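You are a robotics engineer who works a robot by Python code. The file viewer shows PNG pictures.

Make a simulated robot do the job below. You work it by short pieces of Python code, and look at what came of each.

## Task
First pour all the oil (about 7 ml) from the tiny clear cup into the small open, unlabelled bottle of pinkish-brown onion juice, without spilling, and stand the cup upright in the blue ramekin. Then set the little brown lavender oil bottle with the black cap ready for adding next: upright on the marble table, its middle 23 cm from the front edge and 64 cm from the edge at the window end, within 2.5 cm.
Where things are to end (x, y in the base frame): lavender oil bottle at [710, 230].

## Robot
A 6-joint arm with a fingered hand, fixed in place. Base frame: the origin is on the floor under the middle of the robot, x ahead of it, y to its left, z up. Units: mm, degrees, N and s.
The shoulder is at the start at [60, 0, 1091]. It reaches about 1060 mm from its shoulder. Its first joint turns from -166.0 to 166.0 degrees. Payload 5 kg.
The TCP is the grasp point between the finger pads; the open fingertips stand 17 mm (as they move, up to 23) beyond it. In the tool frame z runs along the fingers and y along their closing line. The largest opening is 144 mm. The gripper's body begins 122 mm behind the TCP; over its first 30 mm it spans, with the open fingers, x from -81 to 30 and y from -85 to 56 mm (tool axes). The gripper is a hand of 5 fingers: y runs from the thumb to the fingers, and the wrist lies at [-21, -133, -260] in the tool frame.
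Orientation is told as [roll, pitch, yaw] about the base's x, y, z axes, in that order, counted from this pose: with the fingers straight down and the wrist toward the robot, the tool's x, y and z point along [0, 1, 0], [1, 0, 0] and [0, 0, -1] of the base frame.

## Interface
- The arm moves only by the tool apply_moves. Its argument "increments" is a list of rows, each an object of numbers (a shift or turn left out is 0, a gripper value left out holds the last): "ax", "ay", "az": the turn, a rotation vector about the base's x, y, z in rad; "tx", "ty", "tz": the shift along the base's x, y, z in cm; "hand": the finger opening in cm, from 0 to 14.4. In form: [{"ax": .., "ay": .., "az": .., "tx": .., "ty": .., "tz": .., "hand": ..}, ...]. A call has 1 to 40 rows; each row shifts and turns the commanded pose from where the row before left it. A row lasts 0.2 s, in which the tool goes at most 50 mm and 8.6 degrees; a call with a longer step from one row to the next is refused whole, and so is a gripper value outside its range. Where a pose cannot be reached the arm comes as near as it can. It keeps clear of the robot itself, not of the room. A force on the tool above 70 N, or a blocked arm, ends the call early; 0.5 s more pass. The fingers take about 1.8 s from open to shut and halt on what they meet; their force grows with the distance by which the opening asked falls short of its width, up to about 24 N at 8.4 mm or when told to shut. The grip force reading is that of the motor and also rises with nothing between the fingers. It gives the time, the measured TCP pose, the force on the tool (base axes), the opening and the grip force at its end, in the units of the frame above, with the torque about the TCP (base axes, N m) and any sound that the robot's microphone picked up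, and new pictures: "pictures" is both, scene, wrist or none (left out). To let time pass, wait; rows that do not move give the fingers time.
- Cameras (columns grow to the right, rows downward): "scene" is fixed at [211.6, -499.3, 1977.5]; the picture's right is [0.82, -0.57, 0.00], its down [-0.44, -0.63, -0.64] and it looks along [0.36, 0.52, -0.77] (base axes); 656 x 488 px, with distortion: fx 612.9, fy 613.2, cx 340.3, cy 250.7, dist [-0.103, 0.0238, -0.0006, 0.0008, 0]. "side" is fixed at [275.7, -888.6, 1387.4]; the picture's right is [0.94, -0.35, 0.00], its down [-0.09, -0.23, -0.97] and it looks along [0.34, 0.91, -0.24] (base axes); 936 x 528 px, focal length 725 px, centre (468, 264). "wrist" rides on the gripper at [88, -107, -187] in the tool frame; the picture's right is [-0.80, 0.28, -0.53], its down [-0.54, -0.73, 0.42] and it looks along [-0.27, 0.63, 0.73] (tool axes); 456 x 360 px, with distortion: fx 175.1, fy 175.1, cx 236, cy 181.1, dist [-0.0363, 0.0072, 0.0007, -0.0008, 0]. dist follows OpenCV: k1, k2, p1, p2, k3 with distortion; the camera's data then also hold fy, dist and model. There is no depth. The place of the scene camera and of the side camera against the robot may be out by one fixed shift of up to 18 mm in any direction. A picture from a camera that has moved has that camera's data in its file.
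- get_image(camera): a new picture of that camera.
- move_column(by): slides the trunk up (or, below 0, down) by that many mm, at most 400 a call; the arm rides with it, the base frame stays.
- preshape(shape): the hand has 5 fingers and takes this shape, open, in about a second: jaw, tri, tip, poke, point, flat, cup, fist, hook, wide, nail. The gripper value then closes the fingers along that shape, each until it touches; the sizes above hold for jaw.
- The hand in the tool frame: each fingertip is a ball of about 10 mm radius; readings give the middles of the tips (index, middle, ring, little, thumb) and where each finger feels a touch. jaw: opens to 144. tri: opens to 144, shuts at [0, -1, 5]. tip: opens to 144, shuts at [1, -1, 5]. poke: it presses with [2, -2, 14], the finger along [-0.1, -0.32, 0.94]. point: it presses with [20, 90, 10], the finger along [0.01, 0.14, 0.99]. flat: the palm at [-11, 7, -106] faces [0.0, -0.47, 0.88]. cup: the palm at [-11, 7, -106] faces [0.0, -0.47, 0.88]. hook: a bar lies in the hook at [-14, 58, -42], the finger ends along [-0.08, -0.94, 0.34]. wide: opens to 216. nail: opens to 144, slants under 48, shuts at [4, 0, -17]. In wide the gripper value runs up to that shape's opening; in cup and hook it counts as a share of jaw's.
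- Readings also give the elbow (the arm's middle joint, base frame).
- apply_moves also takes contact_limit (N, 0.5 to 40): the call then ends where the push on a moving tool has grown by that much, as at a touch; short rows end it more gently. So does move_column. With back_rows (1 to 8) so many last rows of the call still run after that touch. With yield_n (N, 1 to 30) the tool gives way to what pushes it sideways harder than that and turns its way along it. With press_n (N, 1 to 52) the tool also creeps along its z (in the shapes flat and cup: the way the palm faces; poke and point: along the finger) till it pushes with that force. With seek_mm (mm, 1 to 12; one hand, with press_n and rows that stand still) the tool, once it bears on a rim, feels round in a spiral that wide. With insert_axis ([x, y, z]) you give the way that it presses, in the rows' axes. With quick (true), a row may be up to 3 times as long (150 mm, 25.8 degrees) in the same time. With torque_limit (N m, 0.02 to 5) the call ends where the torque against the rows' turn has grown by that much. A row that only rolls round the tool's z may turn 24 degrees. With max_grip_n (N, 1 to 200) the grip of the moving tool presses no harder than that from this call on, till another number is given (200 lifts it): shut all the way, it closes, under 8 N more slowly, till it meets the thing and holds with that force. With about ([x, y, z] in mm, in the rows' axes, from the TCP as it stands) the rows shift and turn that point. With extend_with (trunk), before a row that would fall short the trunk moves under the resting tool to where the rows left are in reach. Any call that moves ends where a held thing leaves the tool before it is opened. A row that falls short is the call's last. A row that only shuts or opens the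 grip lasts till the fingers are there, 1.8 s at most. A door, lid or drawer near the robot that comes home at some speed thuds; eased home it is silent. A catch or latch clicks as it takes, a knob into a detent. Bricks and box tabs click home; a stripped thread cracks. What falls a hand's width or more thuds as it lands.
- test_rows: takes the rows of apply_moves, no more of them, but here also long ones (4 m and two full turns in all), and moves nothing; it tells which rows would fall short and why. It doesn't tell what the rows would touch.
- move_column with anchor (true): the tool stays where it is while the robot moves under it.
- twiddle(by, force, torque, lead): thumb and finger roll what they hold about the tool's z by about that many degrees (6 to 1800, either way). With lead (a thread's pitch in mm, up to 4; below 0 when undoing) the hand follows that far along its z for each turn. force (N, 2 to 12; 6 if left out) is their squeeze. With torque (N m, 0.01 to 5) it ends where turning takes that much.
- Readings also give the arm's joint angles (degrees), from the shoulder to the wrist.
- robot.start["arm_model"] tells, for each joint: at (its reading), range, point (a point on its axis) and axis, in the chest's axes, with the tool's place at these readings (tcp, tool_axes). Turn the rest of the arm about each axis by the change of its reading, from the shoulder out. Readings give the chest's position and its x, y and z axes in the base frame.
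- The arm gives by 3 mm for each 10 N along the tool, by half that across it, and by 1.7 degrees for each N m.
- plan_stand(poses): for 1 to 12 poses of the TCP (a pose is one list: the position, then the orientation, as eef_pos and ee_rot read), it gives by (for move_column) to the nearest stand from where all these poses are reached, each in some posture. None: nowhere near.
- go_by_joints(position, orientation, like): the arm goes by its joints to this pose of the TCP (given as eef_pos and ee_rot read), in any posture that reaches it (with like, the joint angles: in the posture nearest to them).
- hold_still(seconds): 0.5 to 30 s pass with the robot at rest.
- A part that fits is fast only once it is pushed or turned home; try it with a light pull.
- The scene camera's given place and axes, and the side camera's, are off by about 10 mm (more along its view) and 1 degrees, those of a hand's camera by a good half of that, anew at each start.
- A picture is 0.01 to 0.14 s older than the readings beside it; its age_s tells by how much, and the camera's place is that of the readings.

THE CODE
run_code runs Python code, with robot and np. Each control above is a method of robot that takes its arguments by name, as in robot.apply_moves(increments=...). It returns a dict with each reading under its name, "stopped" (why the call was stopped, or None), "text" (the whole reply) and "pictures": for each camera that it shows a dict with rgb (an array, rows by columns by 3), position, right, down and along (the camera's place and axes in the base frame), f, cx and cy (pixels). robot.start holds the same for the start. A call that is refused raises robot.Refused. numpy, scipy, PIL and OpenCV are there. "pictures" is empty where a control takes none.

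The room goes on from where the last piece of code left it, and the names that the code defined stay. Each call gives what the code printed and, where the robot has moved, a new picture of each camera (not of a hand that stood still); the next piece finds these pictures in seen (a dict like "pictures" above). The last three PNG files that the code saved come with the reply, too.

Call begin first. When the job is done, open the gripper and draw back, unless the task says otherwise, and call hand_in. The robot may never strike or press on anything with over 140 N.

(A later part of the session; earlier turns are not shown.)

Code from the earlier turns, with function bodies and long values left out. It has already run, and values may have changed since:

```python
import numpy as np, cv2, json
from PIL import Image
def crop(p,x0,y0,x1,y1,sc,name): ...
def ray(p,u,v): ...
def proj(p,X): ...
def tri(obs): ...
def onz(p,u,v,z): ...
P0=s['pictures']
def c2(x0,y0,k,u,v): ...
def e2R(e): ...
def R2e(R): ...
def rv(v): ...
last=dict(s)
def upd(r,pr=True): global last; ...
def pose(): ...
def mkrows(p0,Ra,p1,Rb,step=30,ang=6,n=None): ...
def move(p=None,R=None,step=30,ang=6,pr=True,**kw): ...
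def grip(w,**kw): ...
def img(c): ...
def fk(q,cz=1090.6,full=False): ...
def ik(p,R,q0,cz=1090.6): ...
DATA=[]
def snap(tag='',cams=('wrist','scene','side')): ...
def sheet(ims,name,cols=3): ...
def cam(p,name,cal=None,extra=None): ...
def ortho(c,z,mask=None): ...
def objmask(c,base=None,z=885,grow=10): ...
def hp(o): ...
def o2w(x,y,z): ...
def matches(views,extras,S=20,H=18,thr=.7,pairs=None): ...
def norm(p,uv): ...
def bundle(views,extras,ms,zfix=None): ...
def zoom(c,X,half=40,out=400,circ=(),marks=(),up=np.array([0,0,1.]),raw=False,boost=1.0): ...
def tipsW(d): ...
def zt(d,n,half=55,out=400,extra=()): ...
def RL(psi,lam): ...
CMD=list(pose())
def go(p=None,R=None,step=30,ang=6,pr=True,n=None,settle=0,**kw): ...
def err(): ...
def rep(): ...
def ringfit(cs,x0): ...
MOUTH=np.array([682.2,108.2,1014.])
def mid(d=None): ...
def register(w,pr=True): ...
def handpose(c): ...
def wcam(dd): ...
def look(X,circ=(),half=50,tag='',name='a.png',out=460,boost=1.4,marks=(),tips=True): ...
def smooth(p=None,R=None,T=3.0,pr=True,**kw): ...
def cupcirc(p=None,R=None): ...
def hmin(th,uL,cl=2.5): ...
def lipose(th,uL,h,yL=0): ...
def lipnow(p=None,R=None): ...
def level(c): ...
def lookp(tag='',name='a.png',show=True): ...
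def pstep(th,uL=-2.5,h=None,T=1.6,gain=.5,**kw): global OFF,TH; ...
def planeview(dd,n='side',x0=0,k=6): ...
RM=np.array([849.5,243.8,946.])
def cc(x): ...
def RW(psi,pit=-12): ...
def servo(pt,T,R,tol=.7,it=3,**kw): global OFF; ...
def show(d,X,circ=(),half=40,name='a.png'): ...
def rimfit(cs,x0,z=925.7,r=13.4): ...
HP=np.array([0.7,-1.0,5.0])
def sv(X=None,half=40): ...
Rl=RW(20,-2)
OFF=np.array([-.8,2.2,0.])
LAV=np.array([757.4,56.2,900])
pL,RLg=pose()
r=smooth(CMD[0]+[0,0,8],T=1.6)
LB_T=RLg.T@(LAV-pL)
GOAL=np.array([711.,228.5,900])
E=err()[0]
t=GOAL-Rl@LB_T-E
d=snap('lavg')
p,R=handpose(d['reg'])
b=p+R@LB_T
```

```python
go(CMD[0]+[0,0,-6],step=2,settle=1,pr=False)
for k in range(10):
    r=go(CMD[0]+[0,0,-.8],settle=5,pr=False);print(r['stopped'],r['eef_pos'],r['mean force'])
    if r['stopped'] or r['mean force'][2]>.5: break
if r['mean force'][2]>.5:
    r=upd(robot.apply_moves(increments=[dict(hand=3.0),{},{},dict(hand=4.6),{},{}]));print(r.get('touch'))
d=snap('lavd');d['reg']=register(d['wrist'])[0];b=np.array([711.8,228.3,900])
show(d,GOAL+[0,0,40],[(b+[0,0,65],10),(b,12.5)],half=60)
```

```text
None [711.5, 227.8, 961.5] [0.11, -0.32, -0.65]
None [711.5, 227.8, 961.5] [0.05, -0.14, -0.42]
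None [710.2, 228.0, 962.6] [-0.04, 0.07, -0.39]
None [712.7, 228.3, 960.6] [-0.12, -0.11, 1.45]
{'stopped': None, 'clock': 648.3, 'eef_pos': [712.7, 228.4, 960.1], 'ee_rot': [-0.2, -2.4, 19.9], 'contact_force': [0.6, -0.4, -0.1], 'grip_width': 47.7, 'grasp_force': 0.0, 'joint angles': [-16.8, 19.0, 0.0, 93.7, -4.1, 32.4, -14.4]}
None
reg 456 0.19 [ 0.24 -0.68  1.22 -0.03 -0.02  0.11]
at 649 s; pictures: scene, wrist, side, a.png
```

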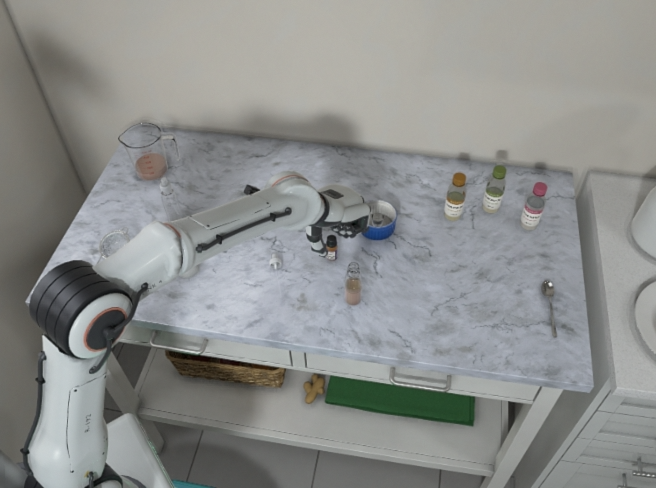

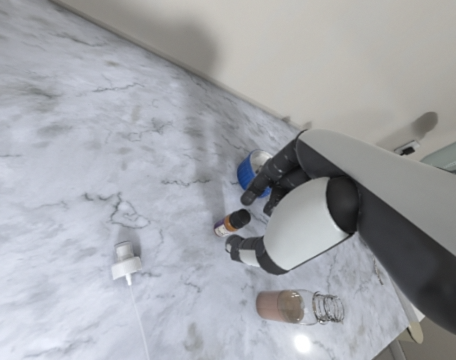

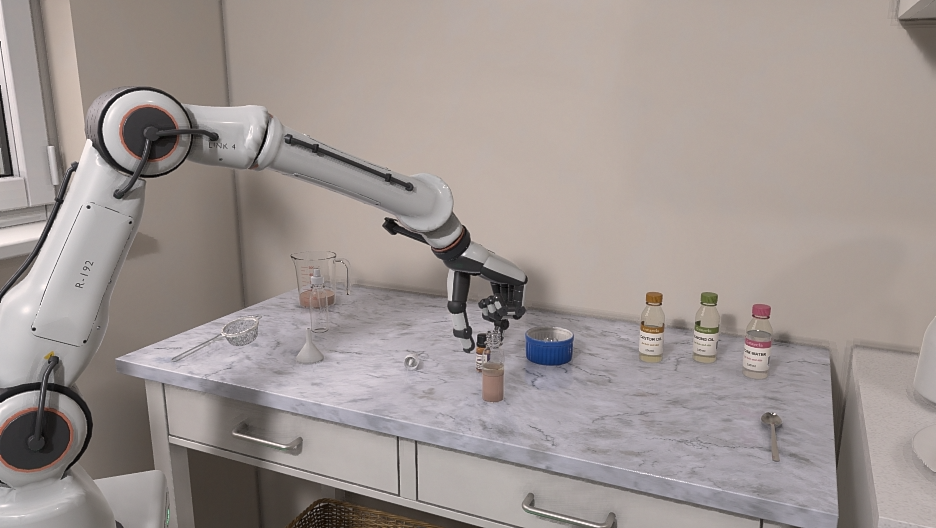

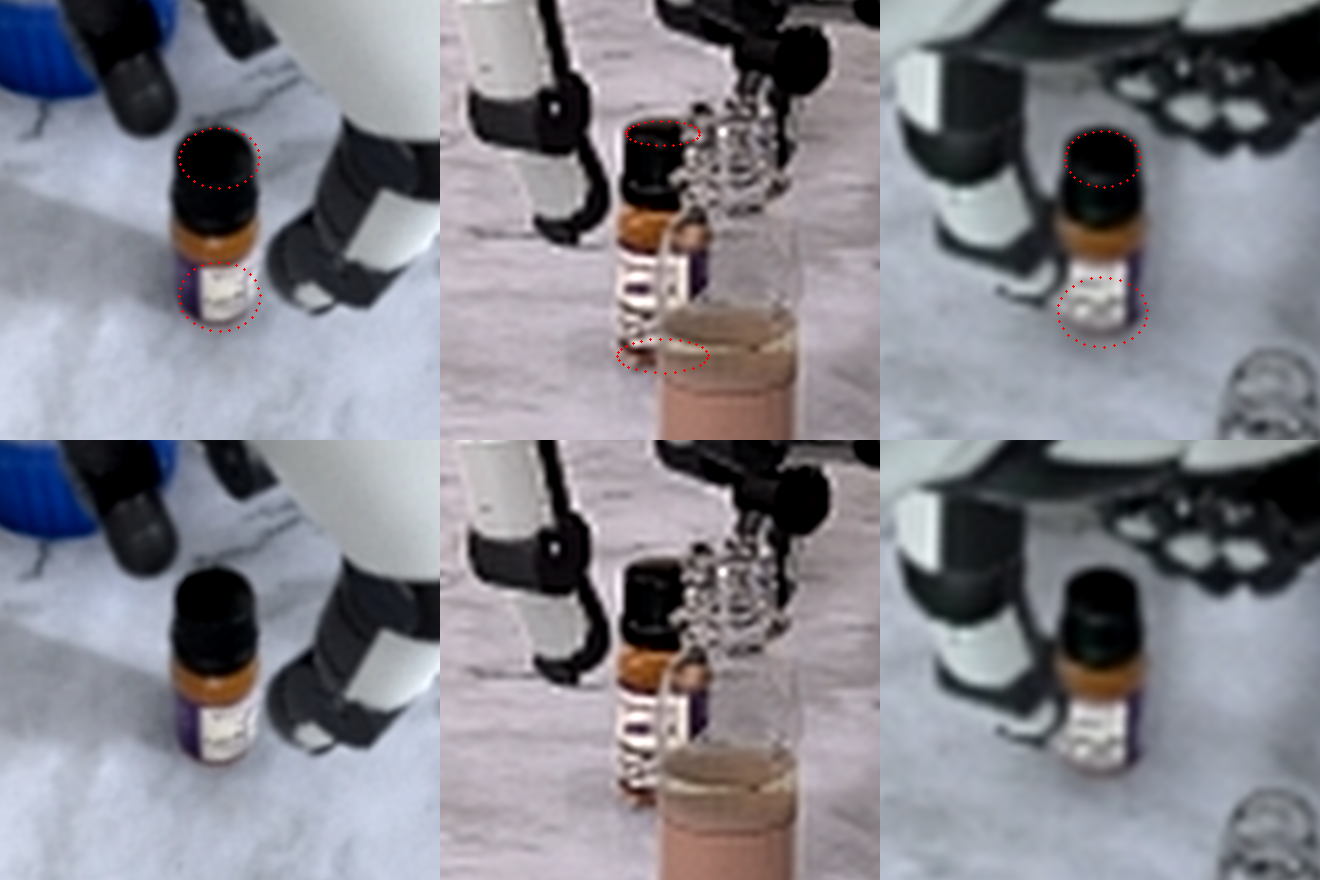

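```python
go(CMD[0]+[0,0,35],step=6,pr=False)
go(CMD[0]+[0,0,110],step=20,pr=False)
go([720,90,1100],e2R([-5,15,-10]),step=25,settle=2)
d=snap('final');c=register(d['wrist'])[0]
go([480,-200,1280],e2R([0,0,0]),step=35,settle=1)
upd(robot.apply_moves(increments=[dict(hand=14.4),{}]))
upd(robot.hold_still(seconds=3),False)
e=snap('end');sc=cam(e['scene'],'scene');sd=cam(e['side'],'side')
CB=np.array([849.5,245.5,908.5]);G=np.array([710,230,900.])
sheet([zoom(c,np.r_[RM[:2],925],55,440,circ=[(CB+[0,0,25.7],13.5)],boost=1.3),zoom(sc,np.r_[RM[:2],925],55,440,boost=1.3),zoom(sc,G+[0,0,30],55,440,circ=[(G,25)],marks=[G+[0,0,65]]),zoom(c,np.r_[MOUTH[:2],900],130,440,boost=1.3),zoom(sc,np.r_[MOUTH[:2],930],90,440,boost=1.3),zoom(sd,np.r_[MOUTH[:2],950],80,440)],'a.png')
ref=[x for x in DATA if x['tag']=='prof'][0]
df=np.abs(e['side']['rgb'].astype(int)-P0['side']['rgb'].astype(int)).sum(2)
Image.fromarray(np.clip(df*2,0,255).astype(np.uint8)[220:528,100:900]).resize((1400,539)).save('b.png')
```

```text
None p [721.5, 88.0, 1097.9] err [ 1.5 -2.  -2.1] [-0.16 -0.38  0.13] F [0.1, -0.3, 0.2] g 48.0 0.1 q [-9.5, 28.1, 0.0, 56.8, -38.0, 89.8, -8.3] cz 1016.1
reg 566 0.24 [ 1.38 -0.78 -0.36  0.05 -0.01 -0.1 ]
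None p [482.8, -201.2, 1276.7] err [ 2.8 -1.2 -3.3] [ 0.  -0.2  0.1] F [0.6, 0.5, 0.5] g 48.0 0.1 q [37.4, -8.6, 0.0, 80.3, -5.8, 93.2, -64.1] cz 1015.7
{'stopped': None, 'clock': 663.5, 'eef_pos': [482.6, -201.3, 1276.9], 'ee_rot': [-0.1, -0.3, 0.1], 'contact_force': [-0.5, -0.3, -0.3], 'grip_width': 138.1, 'grasp_force': 0.1, 'joint angles': [37.5, -8.6, 0.0, 80.4, -5.8, 93.2, -64.1]}
at 667 s; pictures: scene, wrist, side, a.png, b.png
```

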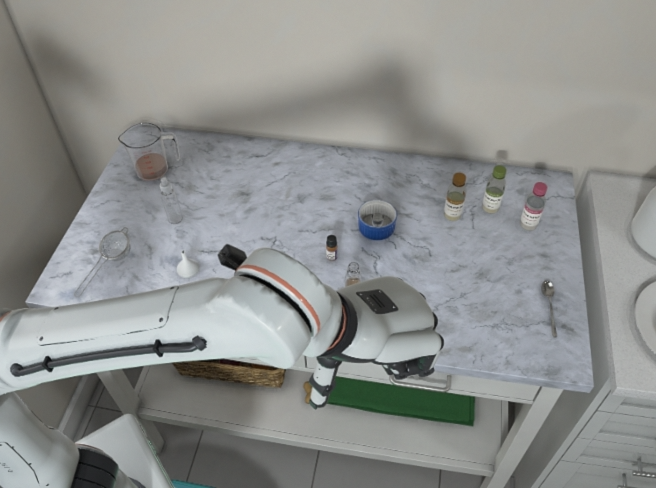

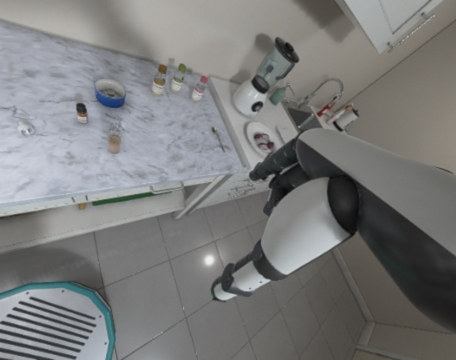

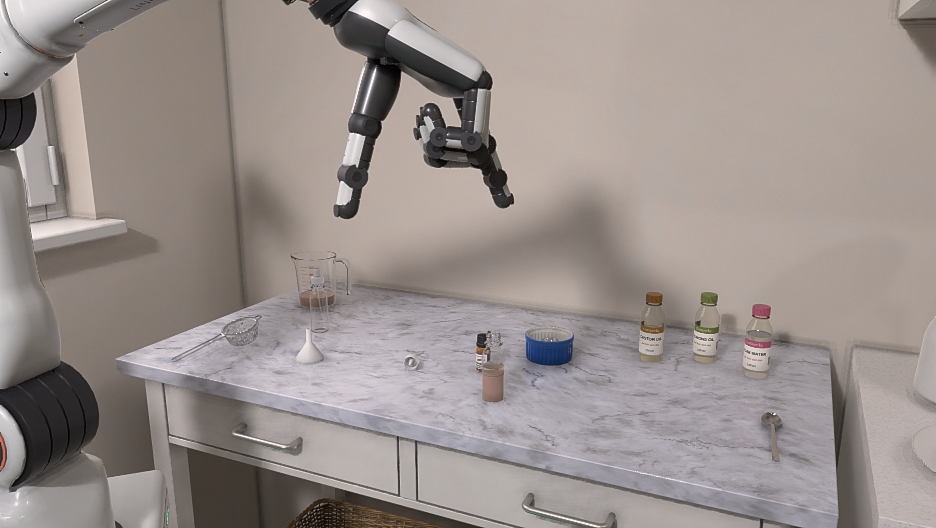

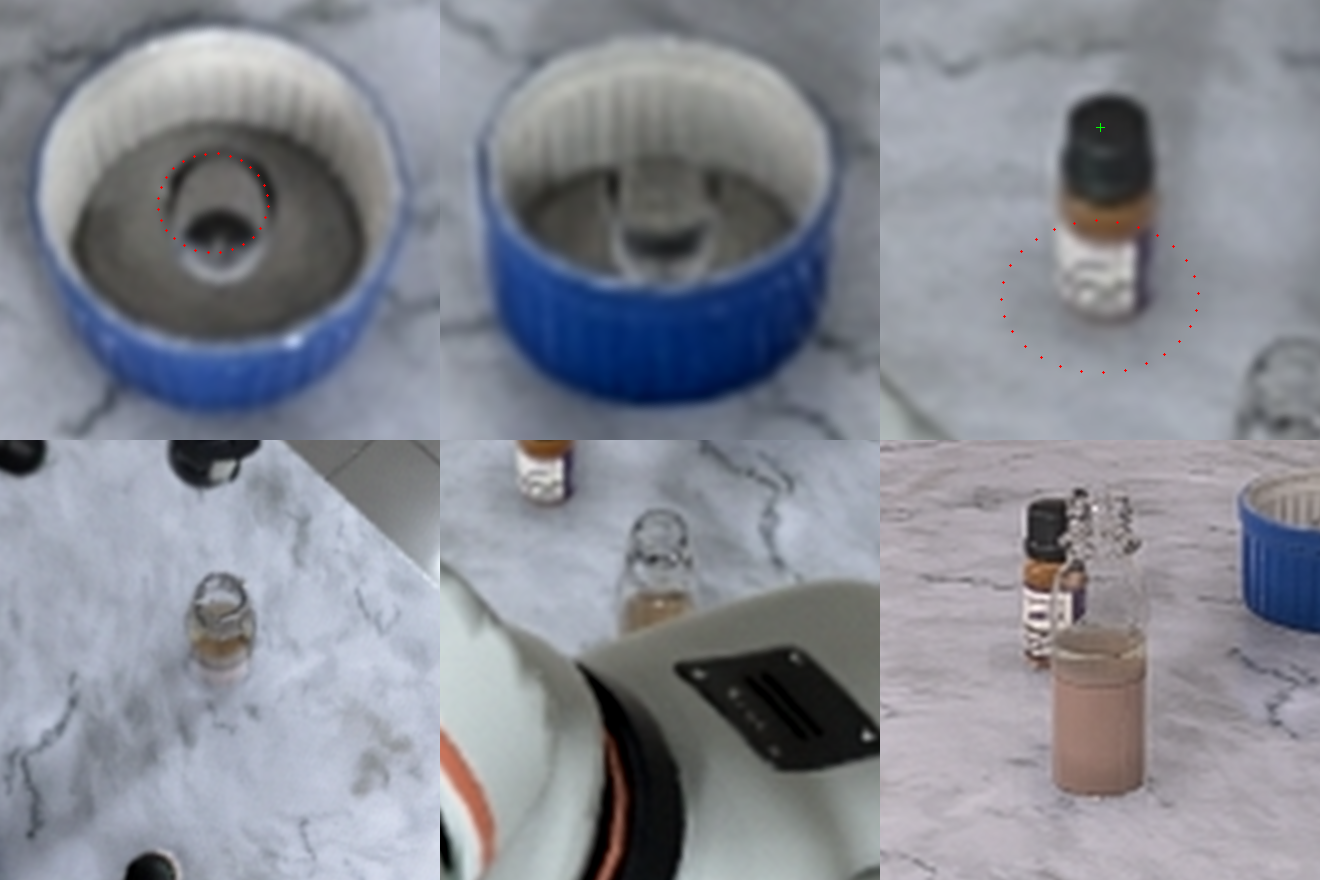

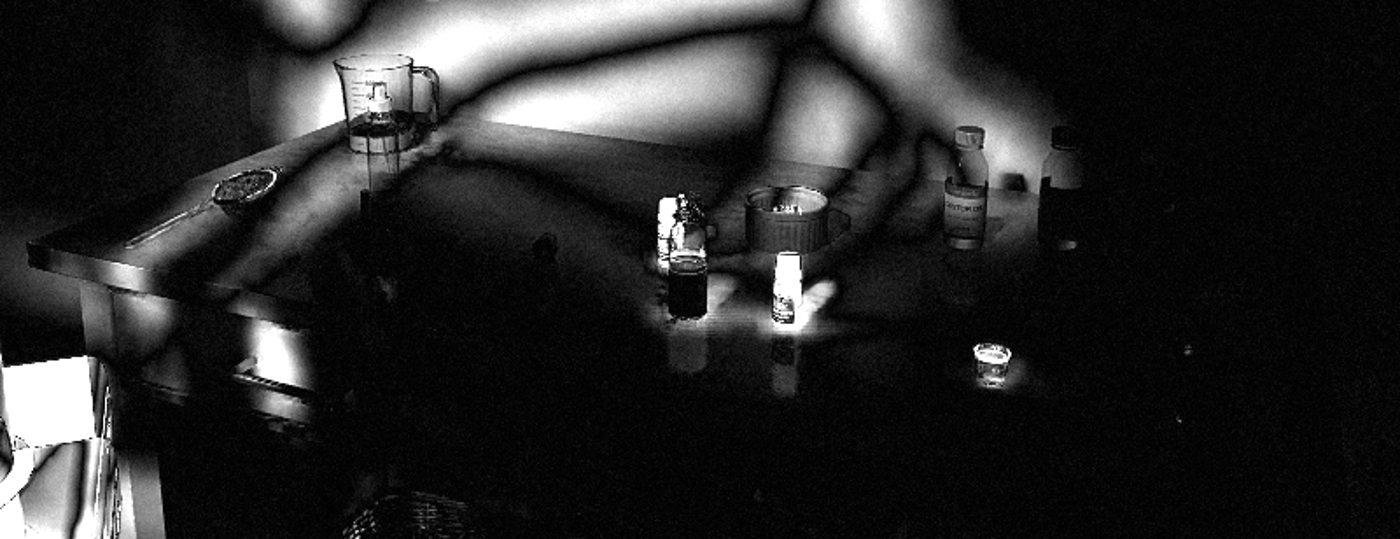

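Request:
hand_in()

```text
Handed in.
```

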